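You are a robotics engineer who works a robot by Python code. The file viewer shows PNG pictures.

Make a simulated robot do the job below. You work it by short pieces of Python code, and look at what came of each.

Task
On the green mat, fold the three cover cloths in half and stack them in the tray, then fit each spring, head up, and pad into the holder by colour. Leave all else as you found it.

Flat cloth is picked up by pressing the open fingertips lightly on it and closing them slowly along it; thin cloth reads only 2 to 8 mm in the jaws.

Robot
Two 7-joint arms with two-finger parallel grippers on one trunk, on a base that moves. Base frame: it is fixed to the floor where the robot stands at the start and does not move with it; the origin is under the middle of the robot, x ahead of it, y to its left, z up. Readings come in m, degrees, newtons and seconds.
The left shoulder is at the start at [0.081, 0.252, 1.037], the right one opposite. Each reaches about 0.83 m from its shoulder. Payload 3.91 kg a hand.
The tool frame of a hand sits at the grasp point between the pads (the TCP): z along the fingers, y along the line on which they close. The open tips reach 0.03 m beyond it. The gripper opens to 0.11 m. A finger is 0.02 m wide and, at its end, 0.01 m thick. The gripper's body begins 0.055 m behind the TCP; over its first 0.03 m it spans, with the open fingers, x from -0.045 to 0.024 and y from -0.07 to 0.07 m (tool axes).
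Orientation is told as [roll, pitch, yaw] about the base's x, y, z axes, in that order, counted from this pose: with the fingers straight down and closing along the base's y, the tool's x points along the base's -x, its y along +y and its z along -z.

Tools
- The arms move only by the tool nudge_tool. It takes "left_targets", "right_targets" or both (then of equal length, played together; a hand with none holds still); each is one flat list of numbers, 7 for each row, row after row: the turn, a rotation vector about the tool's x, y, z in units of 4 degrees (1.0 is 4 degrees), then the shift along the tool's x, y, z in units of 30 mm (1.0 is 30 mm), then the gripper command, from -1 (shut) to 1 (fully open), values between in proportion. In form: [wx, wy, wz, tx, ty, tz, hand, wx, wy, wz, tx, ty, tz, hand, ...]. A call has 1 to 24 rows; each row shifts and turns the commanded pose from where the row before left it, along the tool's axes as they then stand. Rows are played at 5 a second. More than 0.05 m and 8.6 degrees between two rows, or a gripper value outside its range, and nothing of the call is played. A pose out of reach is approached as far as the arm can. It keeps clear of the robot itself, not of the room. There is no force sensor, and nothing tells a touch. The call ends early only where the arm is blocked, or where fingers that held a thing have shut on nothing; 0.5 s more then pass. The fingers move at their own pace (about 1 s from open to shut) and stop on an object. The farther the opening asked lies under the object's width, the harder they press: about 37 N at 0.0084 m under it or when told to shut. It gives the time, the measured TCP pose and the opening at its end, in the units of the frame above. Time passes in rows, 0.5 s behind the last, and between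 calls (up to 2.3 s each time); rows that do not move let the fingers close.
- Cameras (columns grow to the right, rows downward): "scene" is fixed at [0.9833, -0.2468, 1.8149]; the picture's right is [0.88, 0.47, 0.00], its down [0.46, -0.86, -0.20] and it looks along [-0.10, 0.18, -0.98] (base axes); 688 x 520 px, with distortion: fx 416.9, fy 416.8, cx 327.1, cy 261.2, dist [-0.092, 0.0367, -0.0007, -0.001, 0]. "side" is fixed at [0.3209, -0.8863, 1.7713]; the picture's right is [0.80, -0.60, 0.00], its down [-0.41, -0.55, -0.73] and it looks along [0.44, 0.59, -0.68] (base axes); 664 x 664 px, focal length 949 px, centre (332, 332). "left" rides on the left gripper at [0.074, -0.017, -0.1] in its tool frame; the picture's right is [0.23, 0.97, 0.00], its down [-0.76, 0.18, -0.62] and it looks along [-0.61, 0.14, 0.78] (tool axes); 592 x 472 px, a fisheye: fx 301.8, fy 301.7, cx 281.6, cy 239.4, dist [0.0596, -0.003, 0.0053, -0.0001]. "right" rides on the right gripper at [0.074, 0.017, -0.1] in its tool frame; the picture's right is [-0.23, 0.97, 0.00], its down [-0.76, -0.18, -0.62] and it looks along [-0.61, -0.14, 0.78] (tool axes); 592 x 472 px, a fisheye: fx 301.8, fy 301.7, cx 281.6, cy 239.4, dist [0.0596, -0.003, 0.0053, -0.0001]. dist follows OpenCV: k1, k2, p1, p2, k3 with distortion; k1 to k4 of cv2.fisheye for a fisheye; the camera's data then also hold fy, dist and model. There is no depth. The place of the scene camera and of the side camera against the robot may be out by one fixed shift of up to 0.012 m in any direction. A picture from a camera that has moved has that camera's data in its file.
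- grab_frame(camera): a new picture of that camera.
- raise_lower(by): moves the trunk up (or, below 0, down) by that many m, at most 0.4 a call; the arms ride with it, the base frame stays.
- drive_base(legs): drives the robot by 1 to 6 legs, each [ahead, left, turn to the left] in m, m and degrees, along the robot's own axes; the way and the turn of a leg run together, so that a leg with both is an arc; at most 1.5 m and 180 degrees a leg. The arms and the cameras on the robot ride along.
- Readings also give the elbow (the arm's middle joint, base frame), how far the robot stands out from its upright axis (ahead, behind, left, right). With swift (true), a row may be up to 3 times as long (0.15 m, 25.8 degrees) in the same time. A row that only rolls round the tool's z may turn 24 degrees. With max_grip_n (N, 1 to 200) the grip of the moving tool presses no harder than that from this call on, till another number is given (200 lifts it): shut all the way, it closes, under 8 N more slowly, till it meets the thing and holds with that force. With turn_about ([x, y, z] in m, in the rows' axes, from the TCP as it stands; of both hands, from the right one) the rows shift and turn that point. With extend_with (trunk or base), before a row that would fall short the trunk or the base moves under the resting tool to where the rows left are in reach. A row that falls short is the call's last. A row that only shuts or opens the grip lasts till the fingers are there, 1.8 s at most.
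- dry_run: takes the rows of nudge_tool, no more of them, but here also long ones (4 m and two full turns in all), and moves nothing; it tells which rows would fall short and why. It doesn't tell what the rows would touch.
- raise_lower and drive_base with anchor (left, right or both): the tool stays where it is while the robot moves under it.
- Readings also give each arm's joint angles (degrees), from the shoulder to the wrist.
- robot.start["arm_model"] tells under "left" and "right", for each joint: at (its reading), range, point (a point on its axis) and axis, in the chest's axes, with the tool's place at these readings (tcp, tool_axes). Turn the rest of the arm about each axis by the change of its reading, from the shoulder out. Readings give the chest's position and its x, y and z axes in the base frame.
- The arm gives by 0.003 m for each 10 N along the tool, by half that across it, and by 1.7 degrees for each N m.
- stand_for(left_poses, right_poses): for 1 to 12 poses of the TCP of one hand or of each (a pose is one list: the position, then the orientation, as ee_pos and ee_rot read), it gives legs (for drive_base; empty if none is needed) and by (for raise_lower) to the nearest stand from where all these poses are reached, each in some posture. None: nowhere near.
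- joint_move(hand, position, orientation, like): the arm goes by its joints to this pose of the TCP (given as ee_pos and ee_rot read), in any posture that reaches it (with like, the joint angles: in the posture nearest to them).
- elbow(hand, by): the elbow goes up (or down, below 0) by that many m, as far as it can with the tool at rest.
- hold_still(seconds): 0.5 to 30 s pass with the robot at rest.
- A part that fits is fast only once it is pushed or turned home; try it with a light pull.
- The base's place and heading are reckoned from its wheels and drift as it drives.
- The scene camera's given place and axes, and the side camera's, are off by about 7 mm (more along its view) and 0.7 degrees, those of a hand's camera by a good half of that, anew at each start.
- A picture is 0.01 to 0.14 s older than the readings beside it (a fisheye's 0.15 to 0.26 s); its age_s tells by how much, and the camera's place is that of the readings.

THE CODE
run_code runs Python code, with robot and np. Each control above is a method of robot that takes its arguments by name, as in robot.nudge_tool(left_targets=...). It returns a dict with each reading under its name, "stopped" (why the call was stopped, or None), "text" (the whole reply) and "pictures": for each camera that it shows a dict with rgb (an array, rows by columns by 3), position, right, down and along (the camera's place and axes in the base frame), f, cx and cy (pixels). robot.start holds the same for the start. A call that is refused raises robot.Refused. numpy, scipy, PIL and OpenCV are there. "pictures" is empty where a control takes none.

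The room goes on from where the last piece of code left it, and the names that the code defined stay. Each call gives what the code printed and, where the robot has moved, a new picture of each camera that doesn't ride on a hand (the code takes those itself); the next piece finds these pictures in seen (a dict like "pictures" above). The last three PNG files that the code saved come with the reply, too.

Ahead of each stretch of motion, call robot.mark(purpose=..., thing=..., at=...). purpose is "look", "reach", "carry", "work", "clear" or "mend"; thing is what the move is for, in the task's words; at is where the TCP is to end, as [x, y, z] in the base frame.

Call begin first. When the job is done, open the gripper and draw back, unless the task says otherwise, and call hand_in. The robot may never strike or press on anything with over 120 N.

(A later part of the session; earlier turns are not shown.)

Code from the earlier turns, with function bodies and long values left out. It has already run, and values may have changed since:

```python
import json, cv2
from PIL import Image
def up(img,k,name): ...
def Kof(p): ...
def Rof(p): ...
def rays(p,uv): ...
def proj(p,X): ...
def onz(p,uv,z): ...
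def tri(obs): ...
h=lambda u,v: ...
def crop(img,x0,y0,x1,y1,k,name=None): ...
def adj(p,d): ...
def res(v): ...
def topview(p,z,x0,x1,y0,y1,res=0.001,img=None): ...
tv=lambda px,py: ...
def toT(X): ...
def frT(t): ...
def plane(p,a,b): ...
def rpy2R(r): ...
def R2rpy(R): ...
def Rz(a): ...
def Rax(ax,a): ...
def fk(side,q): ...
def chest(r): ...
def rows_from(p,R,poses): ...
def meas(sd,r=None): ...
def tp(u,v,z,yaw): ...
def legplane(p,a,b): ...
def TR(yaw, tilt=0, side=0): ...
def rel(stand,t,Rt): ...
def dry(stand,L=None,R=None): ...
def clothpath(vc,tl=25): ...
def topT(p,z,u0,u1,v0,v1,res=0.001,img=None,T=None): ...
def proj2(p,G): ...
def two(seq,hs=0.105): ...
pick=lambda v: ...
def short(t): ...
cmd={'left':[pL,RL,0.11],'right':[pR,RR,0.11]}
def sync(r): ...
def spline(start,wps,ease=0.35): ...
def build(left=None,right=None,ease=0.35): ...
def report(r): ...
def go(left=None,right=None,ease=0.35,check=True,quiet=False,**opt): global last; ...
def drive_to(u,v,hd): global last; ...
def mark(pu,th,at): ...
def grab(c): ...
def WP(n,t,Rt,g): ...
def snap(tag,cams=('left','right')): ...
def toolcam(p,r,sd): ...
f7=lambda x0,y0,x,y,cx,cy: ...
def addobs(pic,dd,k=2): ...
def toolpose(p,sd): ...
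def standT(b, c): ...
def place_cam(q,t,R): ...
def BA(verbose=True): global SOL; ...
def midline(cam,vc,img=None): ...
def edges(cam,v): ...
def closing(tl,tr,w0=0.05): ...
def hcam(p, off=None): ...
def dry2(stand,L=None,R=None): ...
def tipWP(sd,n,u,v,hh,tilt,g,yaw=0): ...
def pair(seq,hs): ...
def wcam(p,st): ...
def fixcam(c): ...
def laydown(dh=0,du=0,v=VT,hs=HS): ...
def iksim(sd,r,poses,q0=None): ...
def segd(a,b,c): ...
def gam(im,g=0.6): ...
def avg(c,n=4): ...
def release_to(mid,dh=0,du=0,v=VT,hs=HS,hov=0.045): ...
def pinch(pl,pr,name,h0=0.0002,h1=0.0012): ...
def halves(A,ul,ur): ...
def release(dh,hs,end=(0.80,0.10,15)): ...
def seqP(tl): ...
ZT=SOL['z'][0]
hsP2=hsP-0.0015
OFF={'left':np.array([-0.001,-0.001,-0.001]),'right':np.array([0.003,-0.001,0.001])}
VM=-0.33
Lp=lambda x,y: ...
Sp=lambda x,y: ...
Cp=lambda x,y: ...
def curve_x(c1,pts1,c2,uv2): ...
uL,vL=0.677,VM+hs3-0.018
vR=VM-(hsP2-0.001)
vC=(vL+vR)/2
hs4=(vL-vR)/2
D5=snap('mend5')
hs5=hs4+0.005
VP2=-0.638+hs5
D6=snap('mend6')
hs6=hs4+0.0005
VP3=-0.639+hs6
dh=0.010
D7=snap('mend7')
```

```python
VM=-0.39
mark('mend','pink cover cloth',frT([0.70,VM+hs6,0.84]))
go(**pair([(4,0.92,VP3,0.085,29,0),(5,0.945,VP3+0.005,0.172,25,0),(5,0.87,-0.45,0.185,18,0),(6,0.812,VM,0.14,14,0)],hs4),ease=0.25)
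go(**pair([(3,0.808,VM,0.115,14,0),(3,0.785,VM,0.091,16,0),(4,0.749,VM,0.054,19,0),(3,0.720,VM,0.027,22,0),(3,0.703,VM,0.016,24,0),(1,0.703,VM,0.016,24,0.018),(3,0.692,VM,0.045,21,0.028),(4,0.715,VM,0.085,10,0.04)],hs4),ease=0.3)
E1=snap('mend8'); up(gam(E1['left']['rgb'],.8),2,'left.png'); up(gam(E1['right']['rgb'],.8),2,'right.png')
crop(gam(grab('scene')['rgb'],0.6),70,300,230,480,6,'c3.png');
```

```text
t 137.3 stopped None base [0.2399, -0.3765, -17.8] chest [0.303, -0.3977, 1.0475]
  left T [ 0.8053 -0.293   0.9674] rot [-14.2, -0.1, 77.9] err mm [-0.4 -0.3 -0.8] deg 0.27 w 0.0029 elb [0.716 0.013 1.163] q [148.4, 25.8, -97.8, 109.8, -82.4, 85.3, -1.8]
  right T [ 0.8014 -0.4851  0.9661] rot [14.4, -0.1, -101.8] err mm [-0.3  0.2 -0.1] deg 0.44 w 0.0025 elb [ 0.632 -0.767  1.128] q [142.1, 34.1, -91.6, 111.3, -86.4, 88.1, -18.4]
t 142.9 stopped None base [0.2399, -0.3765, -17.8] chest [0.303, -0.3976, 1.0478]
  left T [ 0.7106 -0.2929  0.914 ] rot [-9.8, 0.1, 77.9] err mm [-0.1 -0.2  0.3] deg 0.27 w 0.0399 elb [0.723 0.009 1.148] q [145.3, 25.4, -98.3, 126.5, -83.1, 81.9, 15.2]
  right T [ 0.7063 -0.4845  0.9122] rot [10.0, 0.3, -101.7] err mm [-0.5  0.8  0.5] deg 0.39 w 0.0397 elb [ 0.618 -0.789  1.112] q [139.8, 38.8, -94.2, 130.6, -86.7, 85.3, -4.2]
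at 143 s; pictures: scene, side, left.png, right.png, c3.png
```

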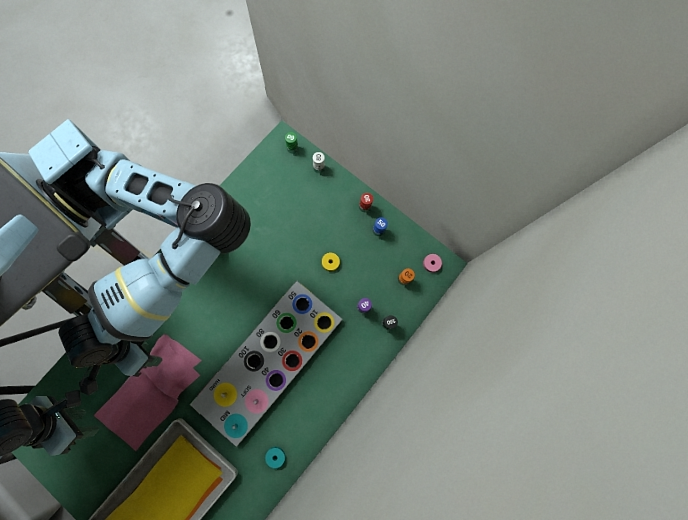

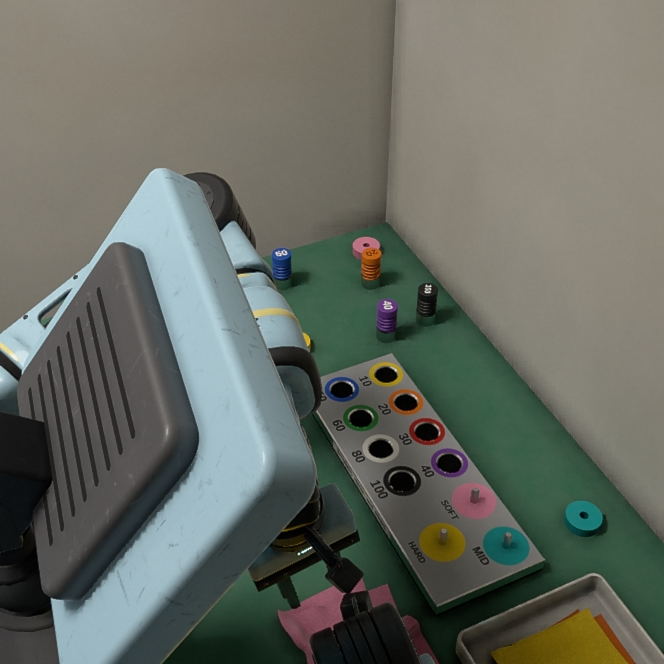

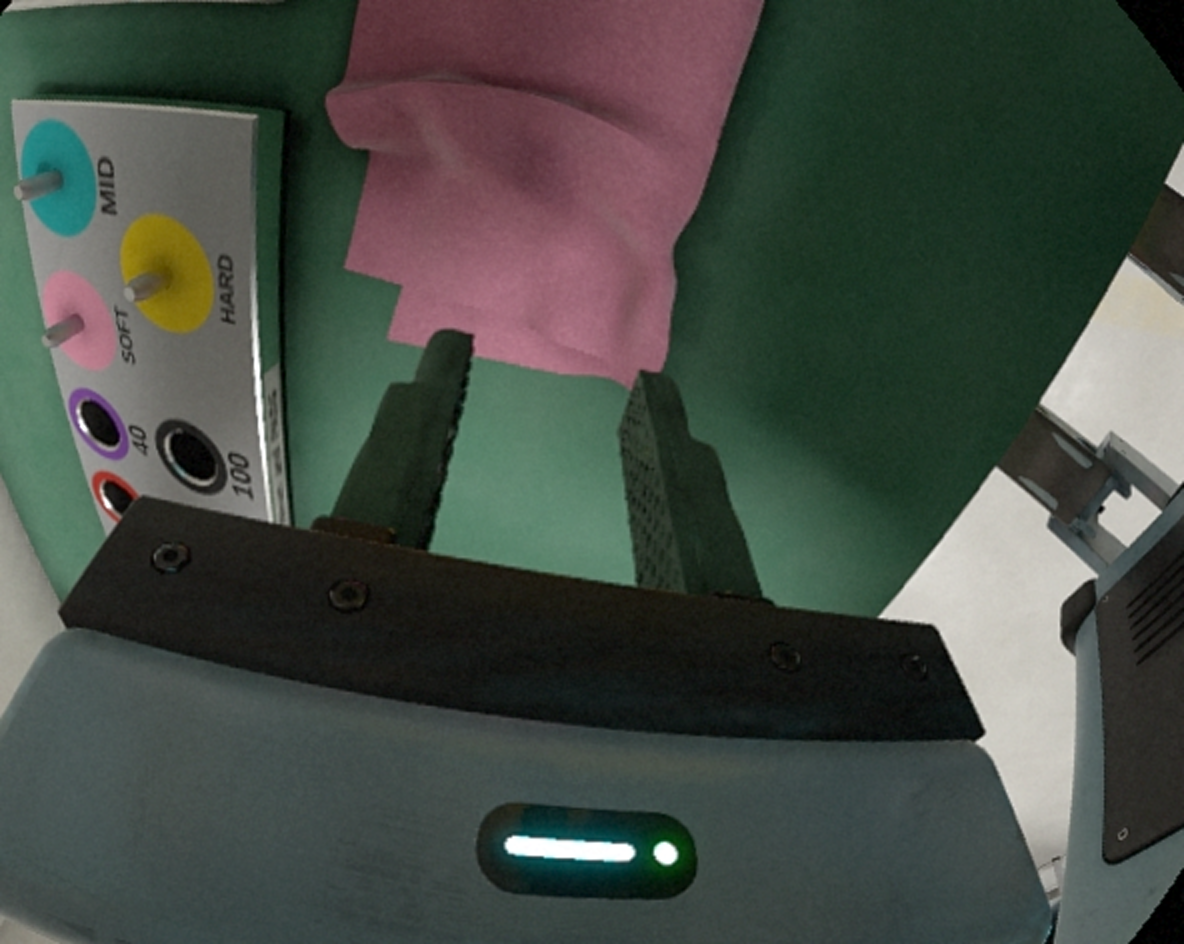

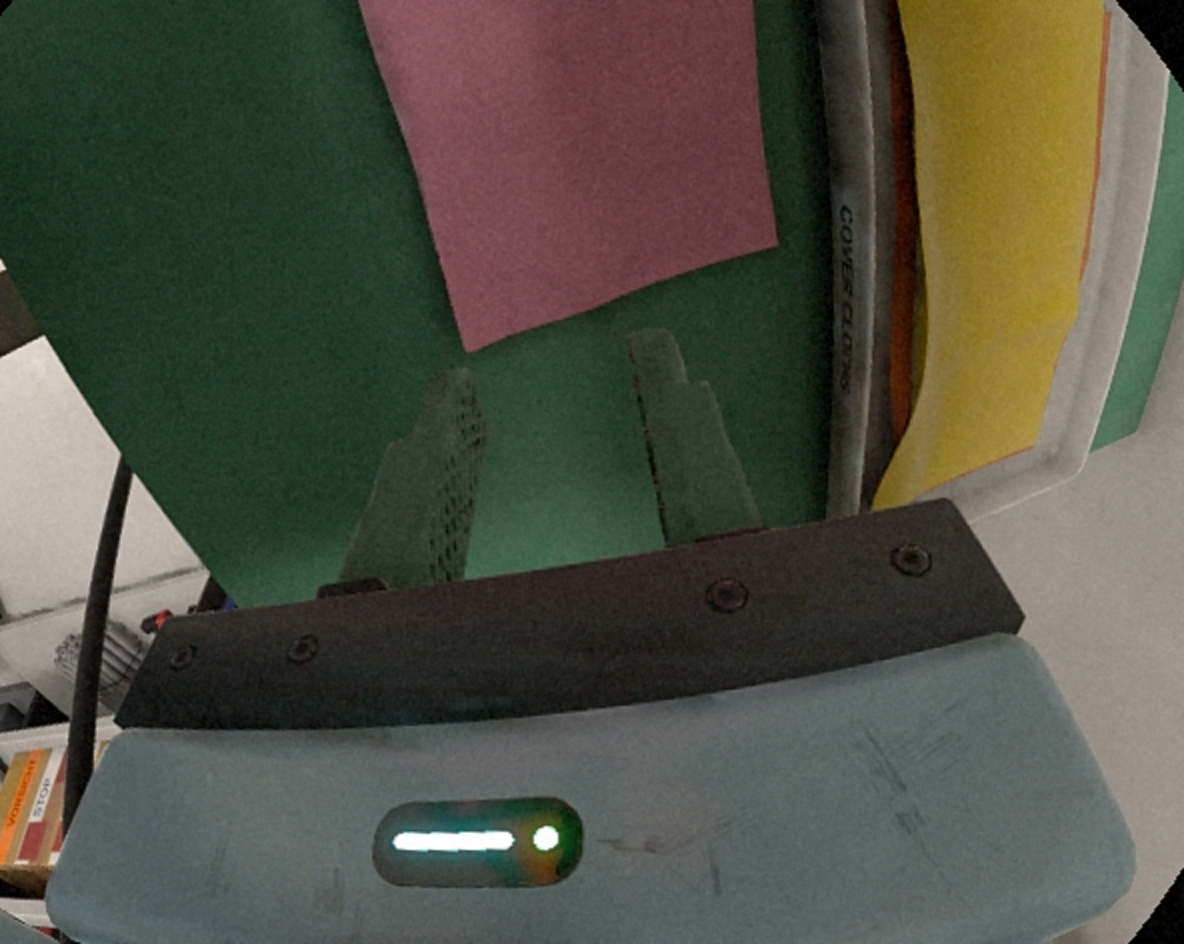

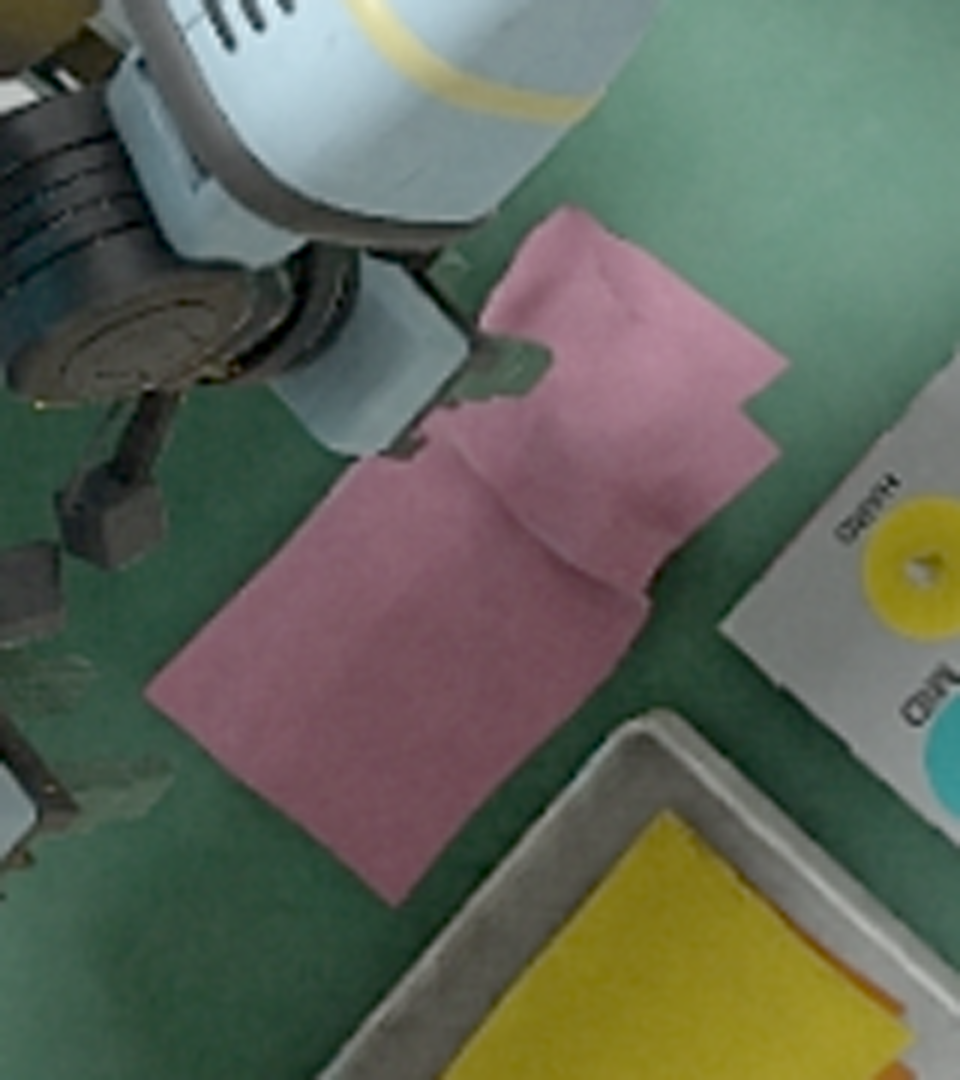

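```python
def grid(cam,z,u0,u1,v0,v1,res=0.0004,g=0.6,step=0.02):
    c=dict(cam); im,us,vs=topT(c,z,u0,u1,v0,v1,res=res,img=gam(cam['rgb'],g)); im=im.copy()
    for u in np.arange(np.ceil(u0/step)*step,u1,step): y=int((u1-u)/res); cv2.line(im,(0,y),(12,y),(255,255,255)); cv2.putText(im,f'{u:.2f}',(14,y+4),0,0.45,(255,255,255),1)
    for v in np.arange(np.ceil(v0/step)*step,v1,step): x=int((v1-v)/res); cv2.line(im,(x,0),(x,12),(255,255,255)); cv2.putText(im,f'{v:.2f}'.replace('0.','.'),(x-15,26),0,0.42,(255,255,255),1)
    return im
cs=fixcam('scene'); cl,cr=wcam(E1['left'],3),wcam(E1['right'],3)
Image.fromarray(np.vstack([grid(cs,ZT+.004,0.65,0.87,-0.55,-0.21),np.hstack([grid(cl,ZT+.004,0.65,0.87,-0.38,-0.21),grid(cr,ZT+.004,0.65,0.87,-0.55,-0.38)])[:,:850]])).save('c1.png')
print('left',toT(onz(cl,[h(344,267),h(387,339),h(402,285),h(665,372),h(675,245)],ZT+.003)).round(4).tolist())
print('right',toT(onz(cr,[h(778,245),h(470,352)],ZT+.003)).round(4).tolist())
print('scene',toT(onz(cs,[(70+x/6-.5,300+y/6-.5) for x,y in[(782,453),(790,362),(395,908),(143,693)]],ZT+.003)).round(4).tolist())
```

```text
Traceback (most recent call last):
  File "code46", line 8, in <module>
    Image.fromarray(np.vstack([grid(cs,ZT+.004,0.65,0.87,-0.55,-0.21),np.hstack([grid(cl,ZT+.004,0.65,0.87,-0.38,-0.21),grid(cr,ZT+.004,0.65,0.87,-0.55,-0.38)])[:,:850]])).save('c1.png')
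                    ~~~~~~~~~^^^^^^^^^^^^^^^^^^^^^^^^^^^^^^^^^^^^^^^^^^^^^^^^^^^^^^^^^^^^^^^^^^^^^^^^^^^^^^^^^^^^^^^^^^^^^^^^^^^^^^^^^^^^^^^^^^^^^^^^^^^^^^^^^^^^^^^^^^^^^
ValueError: all the input array dimensions except for the concatenation axis must match exactly, but along dimension 1, the array at index 0 has size 851 and the array at index 1 has size 850
at 143 s; pictures: none, as the robot has not moved
```

```python
Image.fromarray(np.vstack([grid(cs,ZT+.004,0.65,0.87,-0.55,-0.21)[:,:848],np.hstack([grid(cl,ZT+.004,0.65,0.87,-0.38,-0.21),grid(cr,ZT+.004,0.65,0.87,-0.55,-0.38)])[:,:848]])).save('c1.png')
print('left',toT(onz(cl,[h(344,267),h(387,339),h(402,285),h(665,372),h(675,245)],ZT+.003)).round(4).tolist())
print('right',toT(onz(cr,[h(778,245),h(470,352)],ZT+.003)).round(4).tolist())
print('scene',toT(onz(cs,[(70+x/6-.5,300+y/6-.5) for x,y in[(782,453),(790,362),(395,908),(143,693)]],ZT+.003)).round(4).tolist())
```

```text
left [[0.8116, -0.2753, 0.8011], [0.79, -0.2481, 0.8011], [0.7857, -0.2734, 0.8011], [0.6772, -0.2673, 0.8011], [0.6889, -0.3161, 0.8011]]
right [[0.8173, -0.4978, 0.8011], [0.6877, -0.5083, 0.8011]]
scene [[0.8136, -0.2737, 0.8011], [0.792, -0.2456, 0.8011], [0.8155, -0.5008, 0.8011], [0.6822, -0.5104, 0.8011]]
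at 143 s; pictures: c1.png
```

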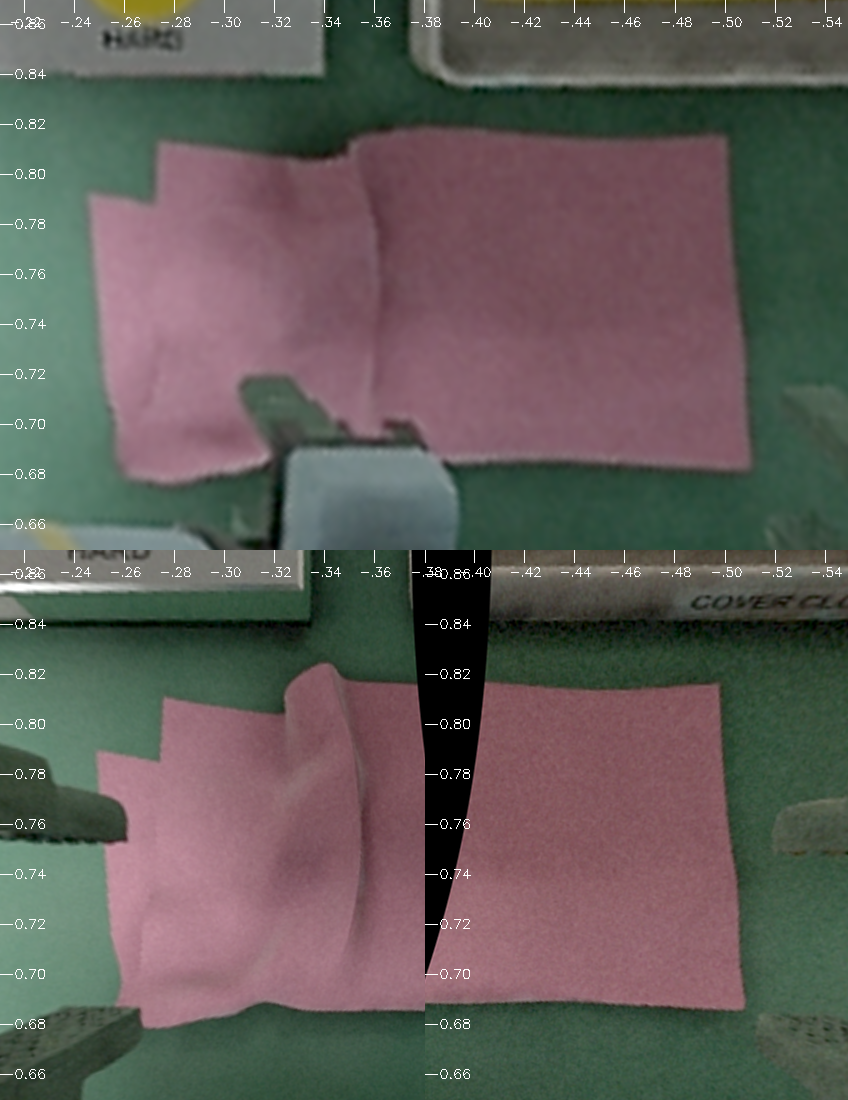

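```python
def tw(sd,n,u,v,hh,tilt,g,yaw=0):
    Rt=TR(yaw,tilt); t=np.array([u,v,ZT+hh])-0.03*Rt[:,2]-OFF[sd]; return WP(n,t,Rt,g)
def drywp(left=None,right=None):
    kw={}
    for sd,W in(('left',left),('right',right)):
        if W: kw[sd+'_targets']=rows_from(cmd[sd][0],cmd[sd][1],[(p,R,g) for n,p,R,g in W])
    return short(robot.dry_run(**kw)['text'])
pcL,pcR=(0.802,-0.301),(0.818,-0.474)
def unfold(tl):
    L=[tw('left',3,0.795,-0.298,0.035,0,0),tw('left',5,0.70,-0.288,0.10,tl*0.3,0),tw('left',5,0.60,-0.285,0.06,tl*0.8,0),tw('left',5,0.542,-0.285,0.014,tl,0)]
    R=[tw('right',3,0.809,-0.475,0.035,0,0),tw('right',5,0.71,-0.478,0.10,tl*0.3,0),tw('right',5,0.61,-0.478,0.06,tl*0.8,0),tw('right',5,0.552,-0.478,0.014,tl,0)]
    return L,R
for tl in(-15,-22,-30):
    L,R=unfold(tl)
    print(tl,drywp([tw('left',1,*pcL,0.045,0,0.036),tw('left',1,*pcL,0,0,0.036)]+L,[tw('right',1,*pcR,0.045,0,0.036),tw('right',1,*pcR,0,0,0.036)]+R))
```

```text
-15 OK
-22 OK
-30 OK
at 143 s; pictures: scene, side
```

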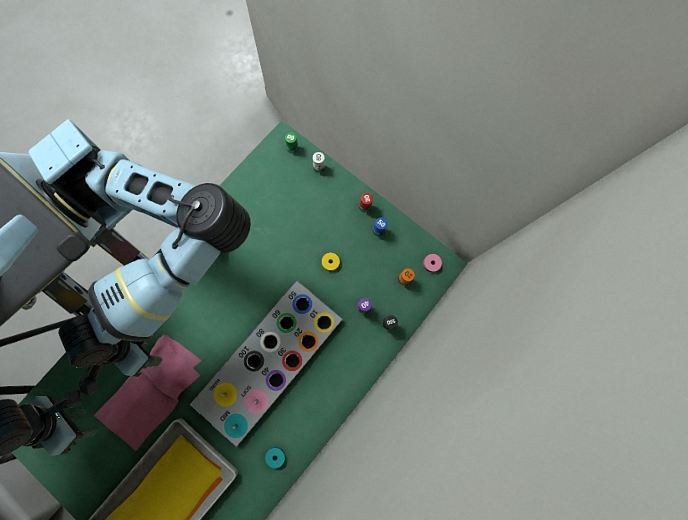

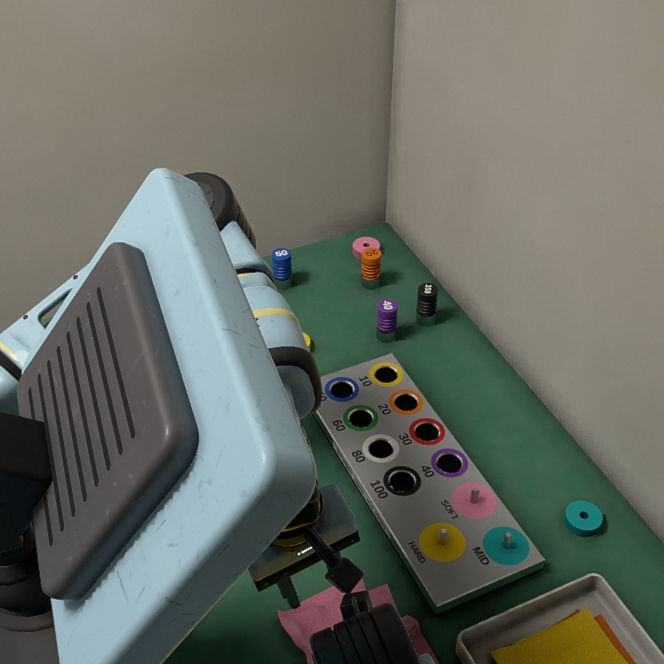

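```python
mark('mend','pink cover cloth',frT([*pcL,0.865]))
go(left=[tw('left',8,0.765,-0.292,0.065,4,0.036,40),tw('left',7,*pcL,0.036,0,0.036)],right=[tw('right',8,0.775,-0.484,0.065,4,0.036,-40),tw('right',7,*pcR,0.036,0,0.036)],ease=0.7)
E2=snap('mend9'); up(gam(E2['left']['rgb'],.8),2,'left.png'); up(gam(E2['right']['rgb'],.8),2,'right.png')
```

```text
t 146.4 stopped None base [0.2399, -0.3765, -17.8] chest [0.3027, -0.3978, 1.0486]
  left T [ 0.8025 -0.3004  0.8654] rot [-0.2, 0.1, -11.8] err mm [-0.5 -0.4  0.3] deg 0.27 w 0.037 elb [0.742 0.002 1.081] q [132.2, 24.4, -97.2, 103.6, -83.2, 84.4, -95.8]
  right T [ 0.8145 -0.4726  0.8631] rot [-0.2, -0.1, -12.0] err mm [-0.5  0.4 -0. ] deg 0.23 w 0.0365 elb [ 0.662 -0.74   1.065] q [129.3, 28.4, -94.5, 100.3, -85.7, 87.4, -114.0]
at 146 s; pictures: scene, side, left.png, right.png
```

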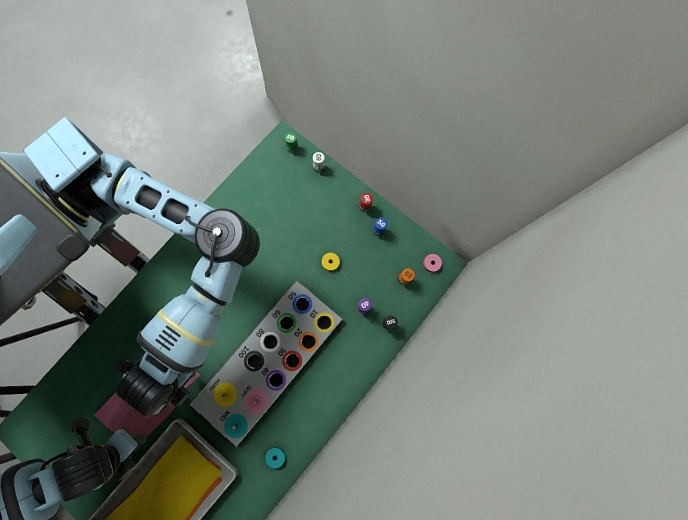

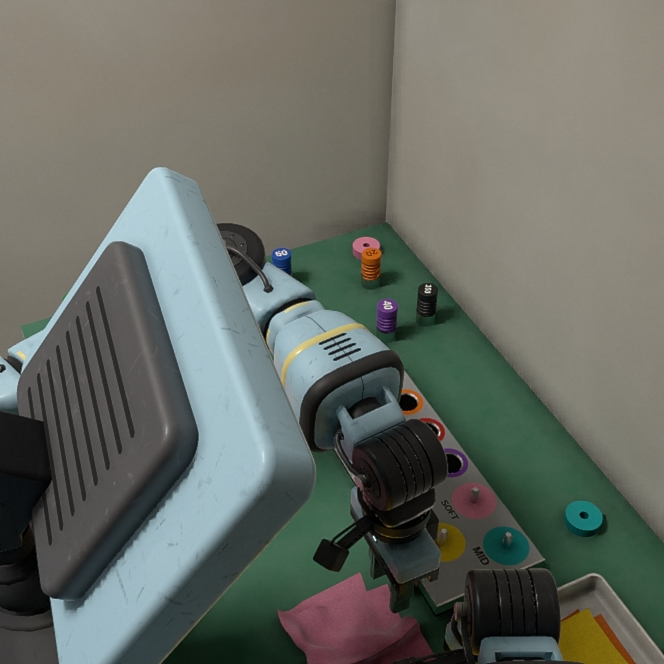

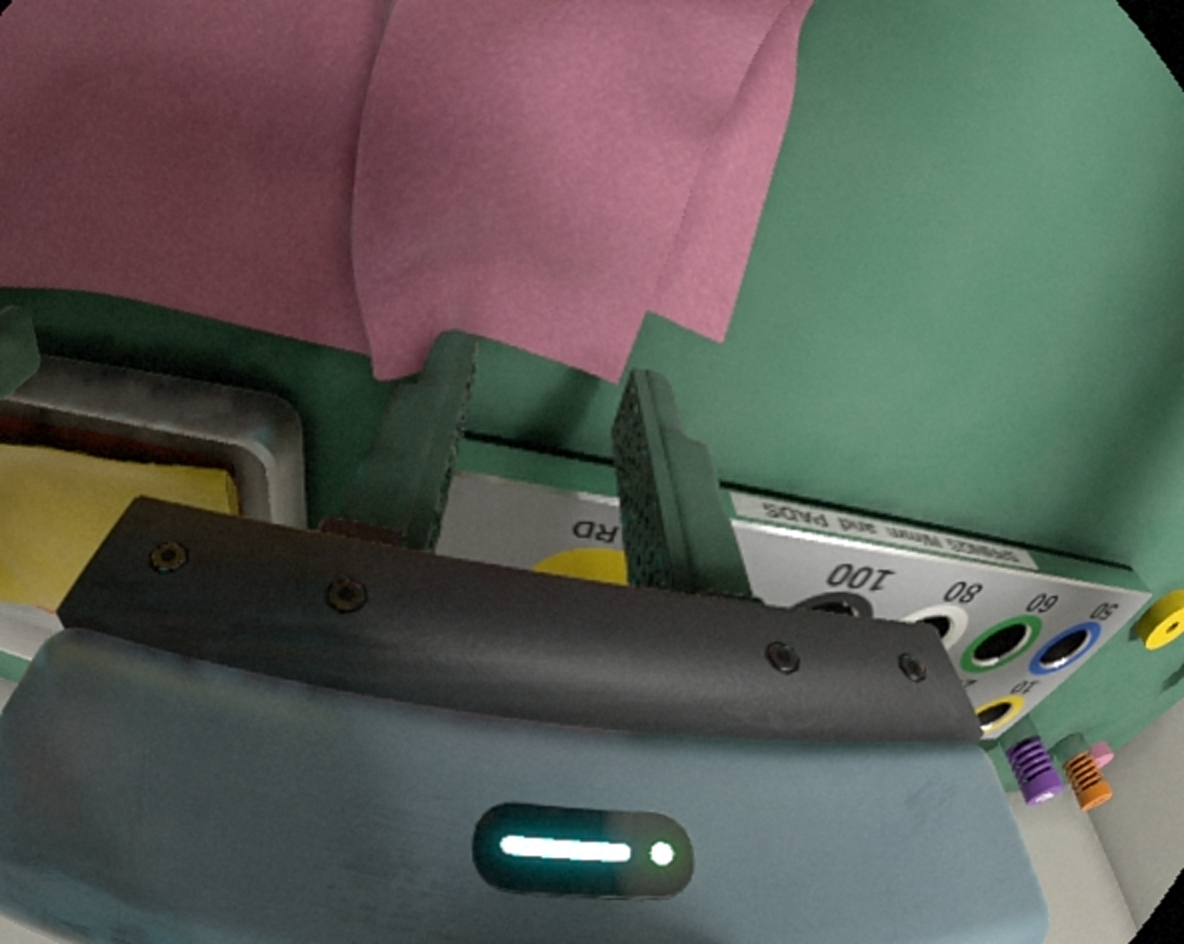

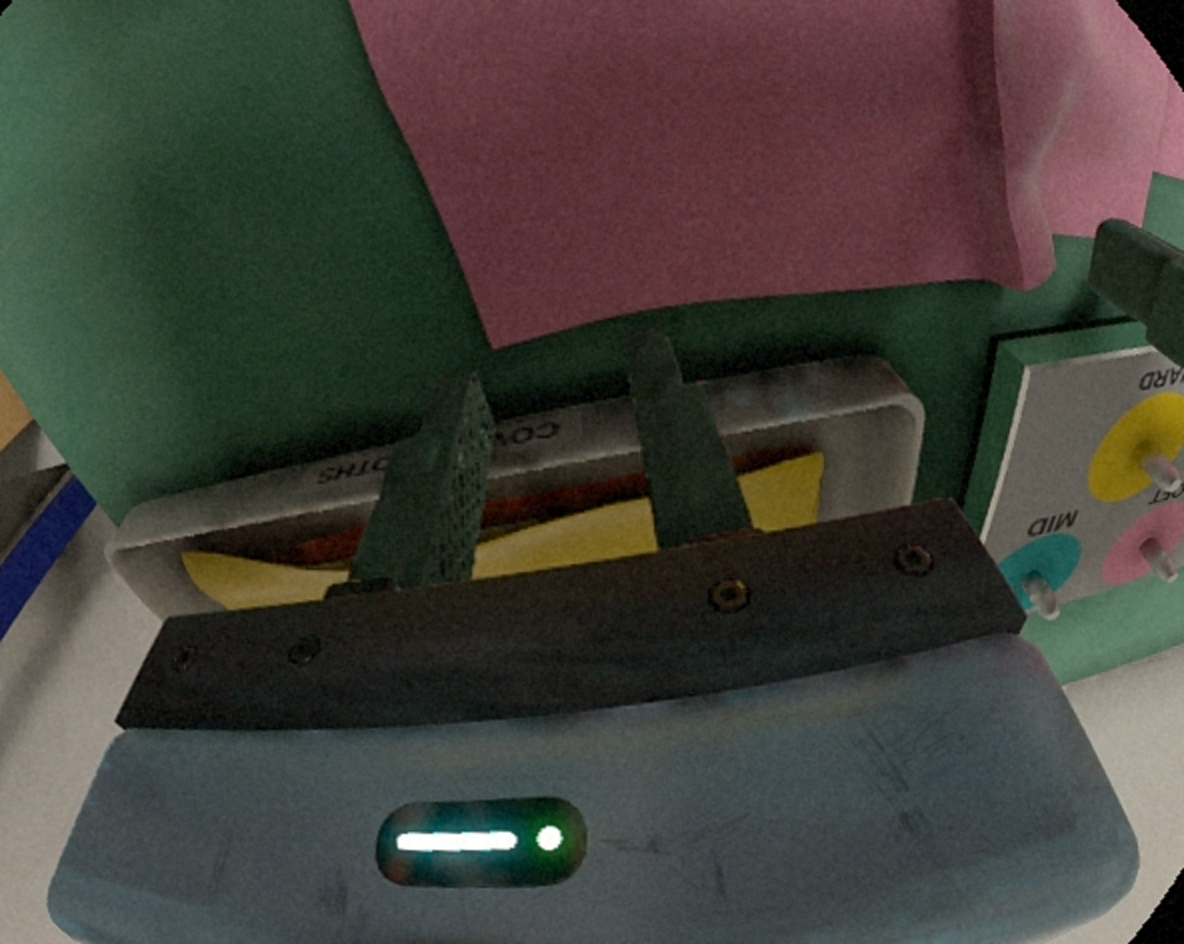

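```python
def relpts(p,uvs,hh):
    c=hcam(p); sd=p['cam']; X=onz(c,[h(*a) for a in uvs],ZT+hh-OFF[sd][2]); return toT(X-c['t'])[:,:2]
a=relpts(E2['left'],[(617,382),(480,344),(723,343),(648,311)],0.003); b=relpts(E2['right'],[(494,348),(640,311)],0.003); print(a.round(4),b.round(4))
eL=(a[0,0]+a[1,0])/2; eR=(b[0,0]+b[1,0])/2
pcL2=(pcL[0]+eL-0.005,pcL[1]+a[0,1]-0.027); pcR2=(pcR[0]+eR+0.0015,pcR[1]+b[0,1]+0.027); print(pcL2,pcR2)
assert np.linalg.norm(np.subtract(pcL2,pcL))<0.008 and np.linalg.norm(np.subtract(pcR2,pcR))<0.008
go(left=[tw('left',4,*pcL2,0.008,0,0.036),tw('left',3,*pcL2,-0.0003,0,0.036)],right=[tw('right',4,*pcR2,0.008,0,0.036),tw('right',3,*pcR2,-0.0003,0,0.036)])
gs=[0.030,0.024,0.018,0.012,0.006,0]
go(left=[tw('left',1,*pcL2,0.0002,0,g) for g in gs],right=[tw('right',1,*pcR2,0.0002,0,g) for g in gs])
E3=snap('mend10'); up(gam(E3['left']['rgb'],.7),2,'left.png'); up(gam(E3['right']['rgb'],.7),2,'right.png')
```

```text
[[ 0.0126  0.0238]
 [ 0.0094 -0.0198]
 [-0.0087  0.0515]
 [-0.0126  0.026 ]] [[ 0.0021 -0.0202]
 [-0.      0.025 ]]
(np.float64(0.8080114078305379), np.float64(-0.30415288498992926)) (np.float64(0.8205454606932798), np.float64(-0.4672088105763436))
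t 148.5 stopped None base [0.2399, -0.3765, -17.8] chest [0.3022, -0.3973, 1.0482]
  left T [ 0.809 -0.303  0.832] rot [-0.1, 0.0, -11.9] err mm [-0.   0.2  3.2] deg 0.11 w 0.0355 elb [ 0.745 -0.004  1.065] q [129.8, 23.3, -100.0, 101.7, -85.9, 81.4, -96.7]
  right T [ 0.817  -0.4658  0.83  ] rot [-0.2, -0.3, -12.0] err mm [-0.6  0.4  3.2] deg 0.36 w 0.0357 elb [ 0.666 -0.733  1.051] q [127.0, 27.0, -97.2, 99.2, -88.3, 84.0, -113.6]
t 155.7 stopped None base [0.2399, -0.3765, -17.8] chest [0.3023, -0.3975, 1.0482]
  left T [ 0.8089 -0.303   0.832 ] rot [-0.1, -0.1, -11.9] err mm [-0.1  0.2  2.7] deg 0.15 w 0.0063 elb [ 0.745 -0.004  1.065] q [129.8, 23.4, -100.0, 101.9, -86.1, 81.3, -96.5]
  right T [ 0.8174 -0.4664  0.83  ] rot [0.0, -0.1, -12.0] err mm [-0.2 -0.2  2.7] deg 0.11 w 0.0019 elb [ 0.667 -0.734  1.05 ] q [126.9, 27.1, -97.0, 99.1, -88.1, 84.0, -113.8]
at 156 s; pictures: scene, side, left.png, right.png
```

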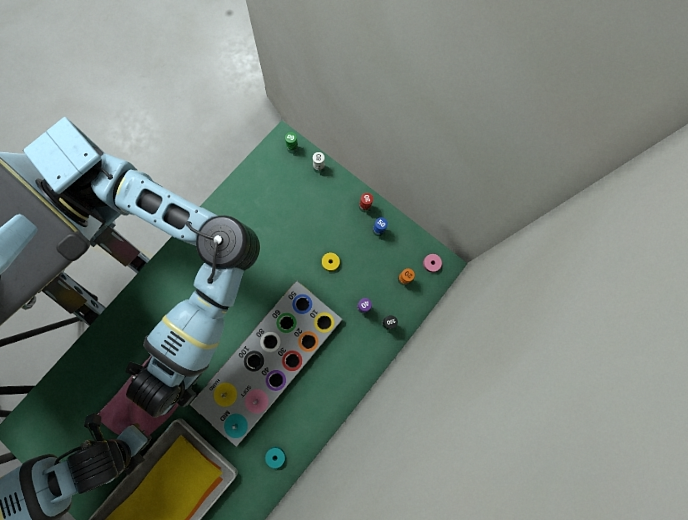

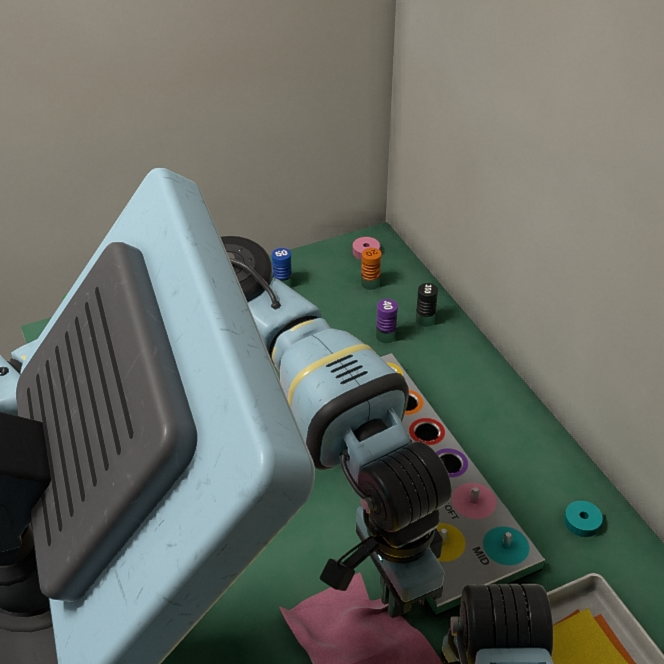

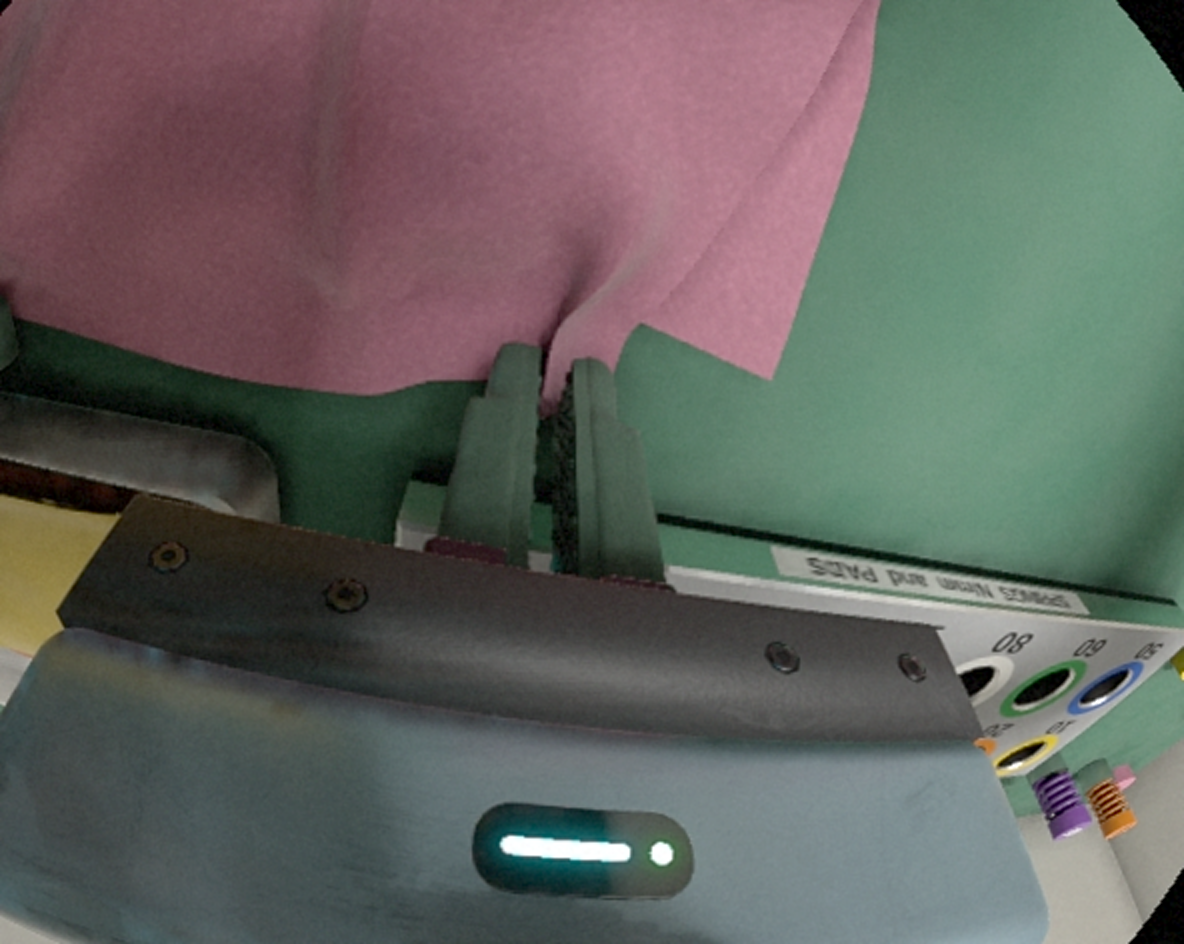

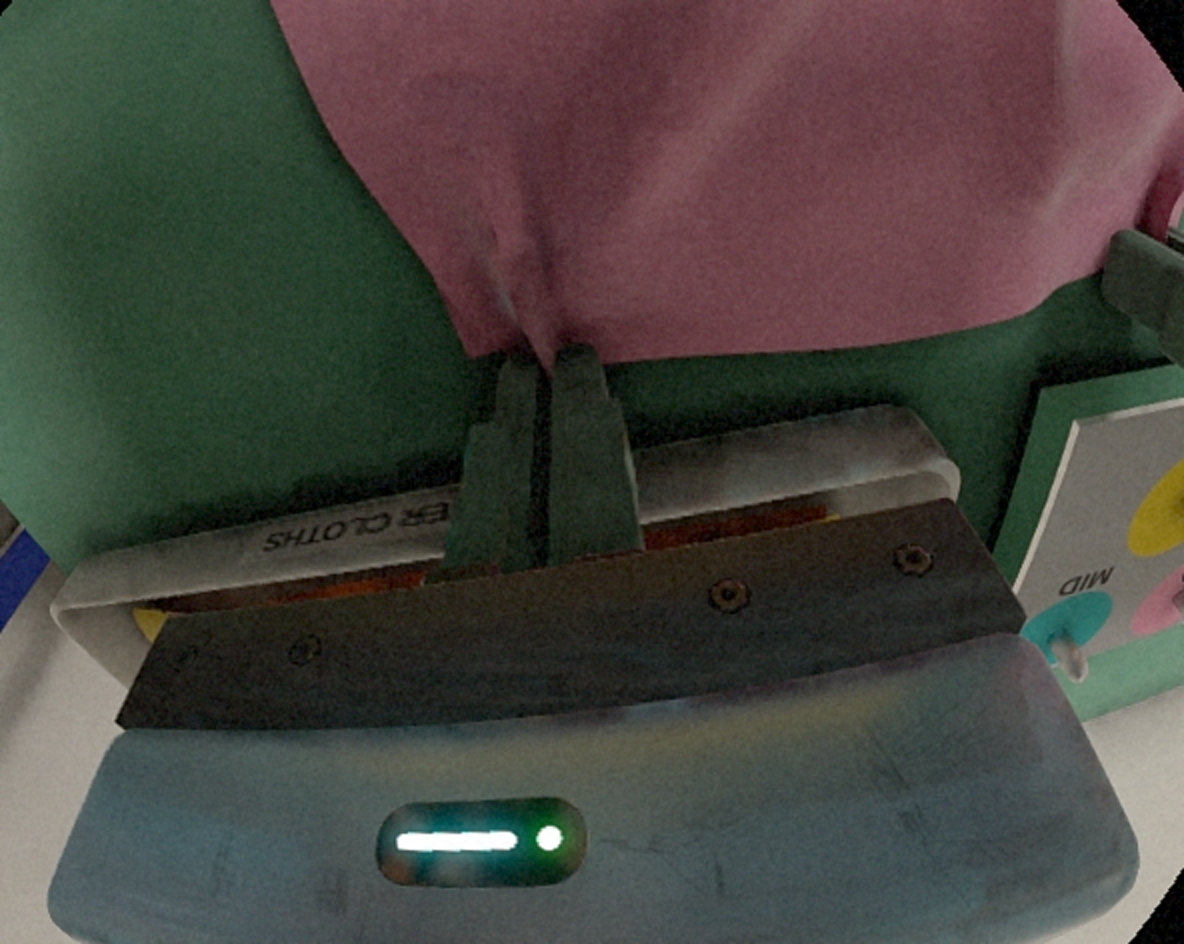

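```python
mark('mend','pink cover cloth',frT([0.695,-0.297,0.93]))
go(left=[tw('left',4,0.800,-0.303,0.035,0,0),tw('left',7,0.695,-0.297,0.10,-6,0)],right=[tw('right',4,0.812,-0.467,0.035,0,0),tw('right',7,0.707,-0.462,0.10,-6,0)],ease=0.3)
E4=snap('mend11'); Image.fromarray(np.hstack([gam(E4['left']['rgb'],.7),gam(E4['right']['rgb'],.7)])).save('c1.png')
crop(gam(grab('scene')['rgb'],0.6),70,300,230,480,6,'c3.png');
```

```text
t 158.4 stopped None base [0.2399, -0.3765, -17.8] chest [0.303, -0.3978, 1.0477]
  left T [ 0.6983 -0.2961  0.9295] rot [0.0, 6.0, -11.9] err mm [-0.8 -0.1  0.5] deg 0.05 w 0.0021 elb [0.731 0.012 1.118] q [138.9, 26.1, -90.8, 118.6, -69.3, 87.9, -82.3]
  right T [ 0.7062 -0.4609  0.9275] rot [-0.1, 6.0, -12.0] err mm [-0.9  0.1  0.5] deg 0.11 w 0.0019 elb [ 0.645 -0.758  1.102] q [136.4, 32.1, -89.5, 117.7, -71.3, 92.6, -99.6]
at 159 s; pictures: scene, side, c1.png, c3.png
```

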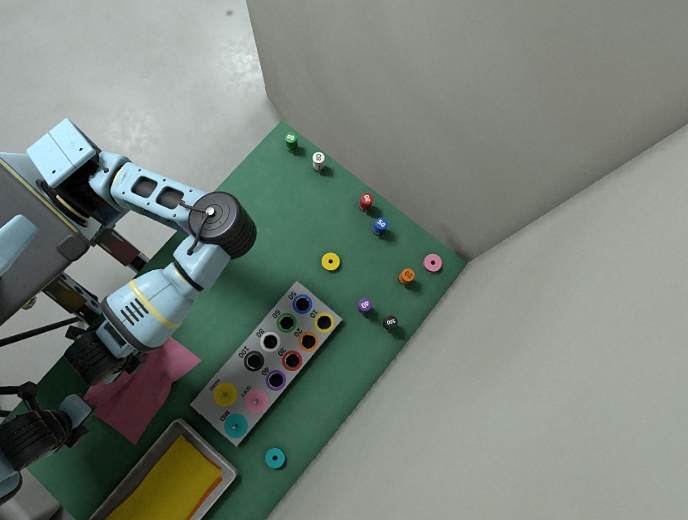

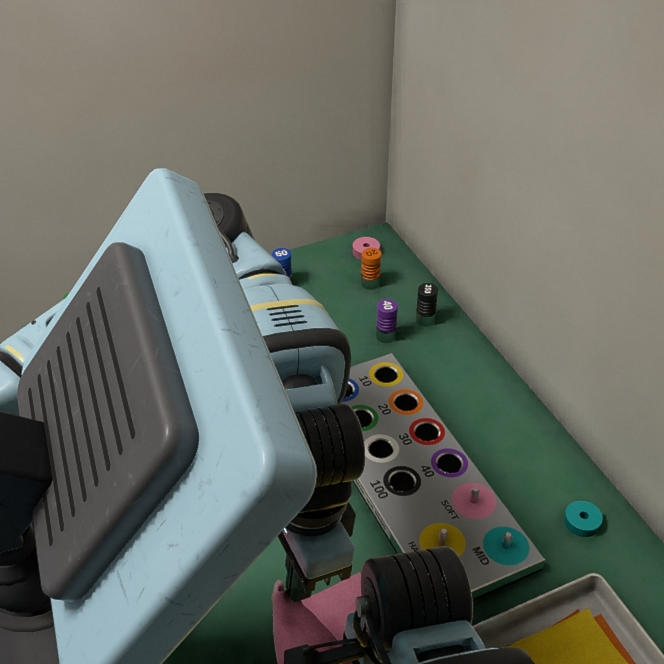

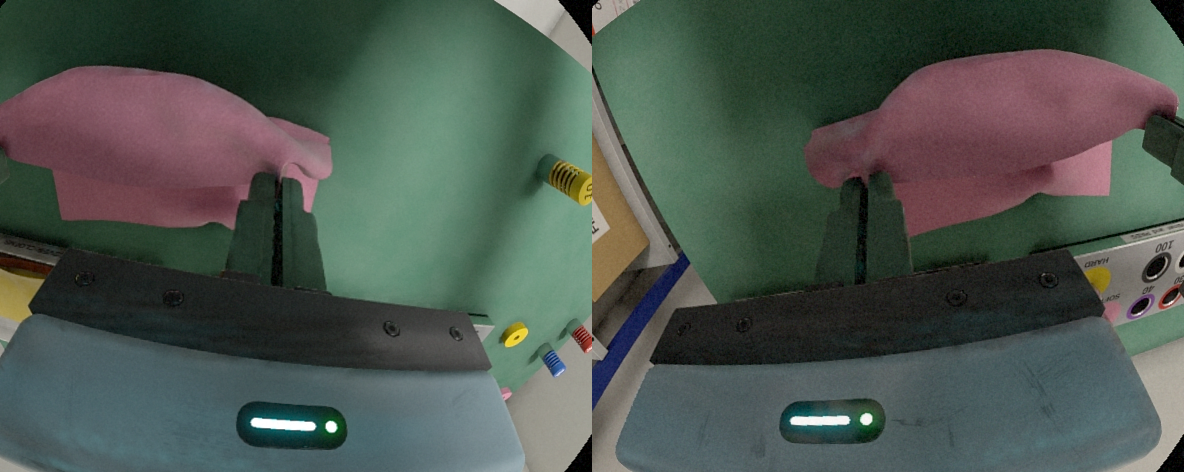

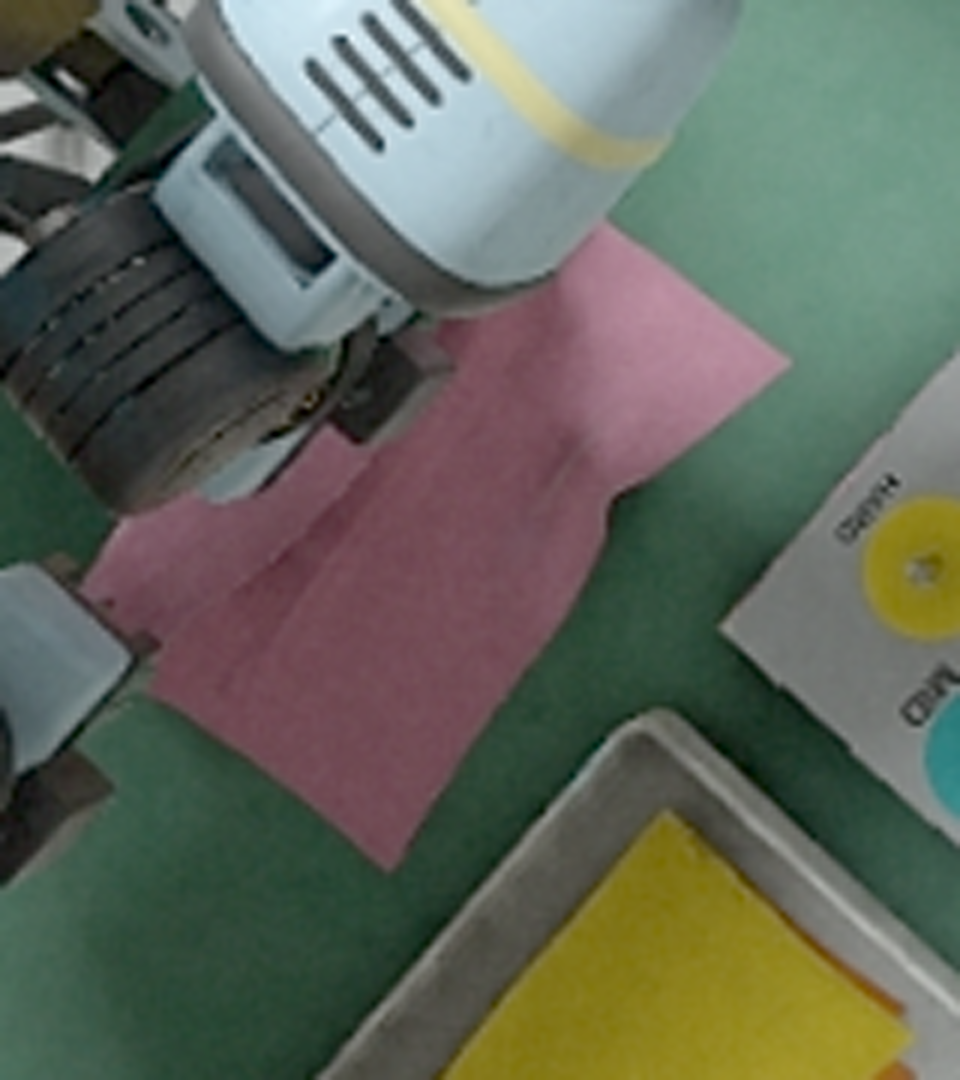

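```python
mark('mend','pink cover cloth',frT([0.555,-0.295,0.85]))
go(left=[tw('left',5,0.61,-0.295,0.07,-13,0),tw('left',6,0.548,-0.295,0.026,-17,0),tw('left',1,0.548,-0.295,0.026,-17,0.03),tw('left',5,0.575,-0.29,0.09,-13,0.05)],
   right=[tw('right',5,0.621,-0.461,0.07,-13,0),tw('right',6,0.558,-0.461,0.026,-17,0),tw('right',1,0.558,-0.461,0.026,-17,0.03),tw('right',5,0.585,-0.466,0.09,-13,0.05)],ease=0.3)
E5=snap('mend12'); up(gam(E5['left']['rgb'],.8),2,'left.png'); up(gam(E5['right']['rgb'],.8),2,'right.png')
seen_s=grab('scene'); cs=dict(SOL['C']['scene0']); cs['rgb']=seen_s['rgb']
Image.fromarray(grid(cs,ZT+.002,0.50,0.86,-0.56,-0.20)).save('c1.png')
```

```text
Traceback (most recent call last):
  File "code52", line 3, in <module>
    go(left=[tw('left',5,0.61,-0.295,0.07,-13,0),tw('left',6,0.548,-0.295,0.026,-17,0),tw('left',1,0.548,-0.295,0.026,-17,0.03),tw('left',5,0.575,-0.29,0.09,-13,0.05)],
    ~~^^^^^^^^^^^^^^^^^^^^^^^^^^^^^^^^^^^^^^^^^^^^^^^^^^^^^^^^^^^^^^^^^^^^^^^^^^^^^^^^^^^^^^^^^^^^^^^^^^^^^^^^^^^^^^^^^^^^^^^^^^^^^^^^^^^^^^^^^^^^^^^^^^^^^^^^^^^^^^^^^^
  File "code8", line 32, in go
    if not t.startswith('every'): raise RuntimeError(t)
                                  ^^^^^^^^^^^^^^^^^^^^^
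RuntimeError: left hand would fall short: row 16, 17 (row 16: the arm would meet the robot's body; short by 0.018 m and 1.0 degrees; the last pose is in reach with the trunk moved by 0.05 m; with extend_with the robot looks for a place from which the rows are in reach)
at 159 s; pictures: scene, side
```

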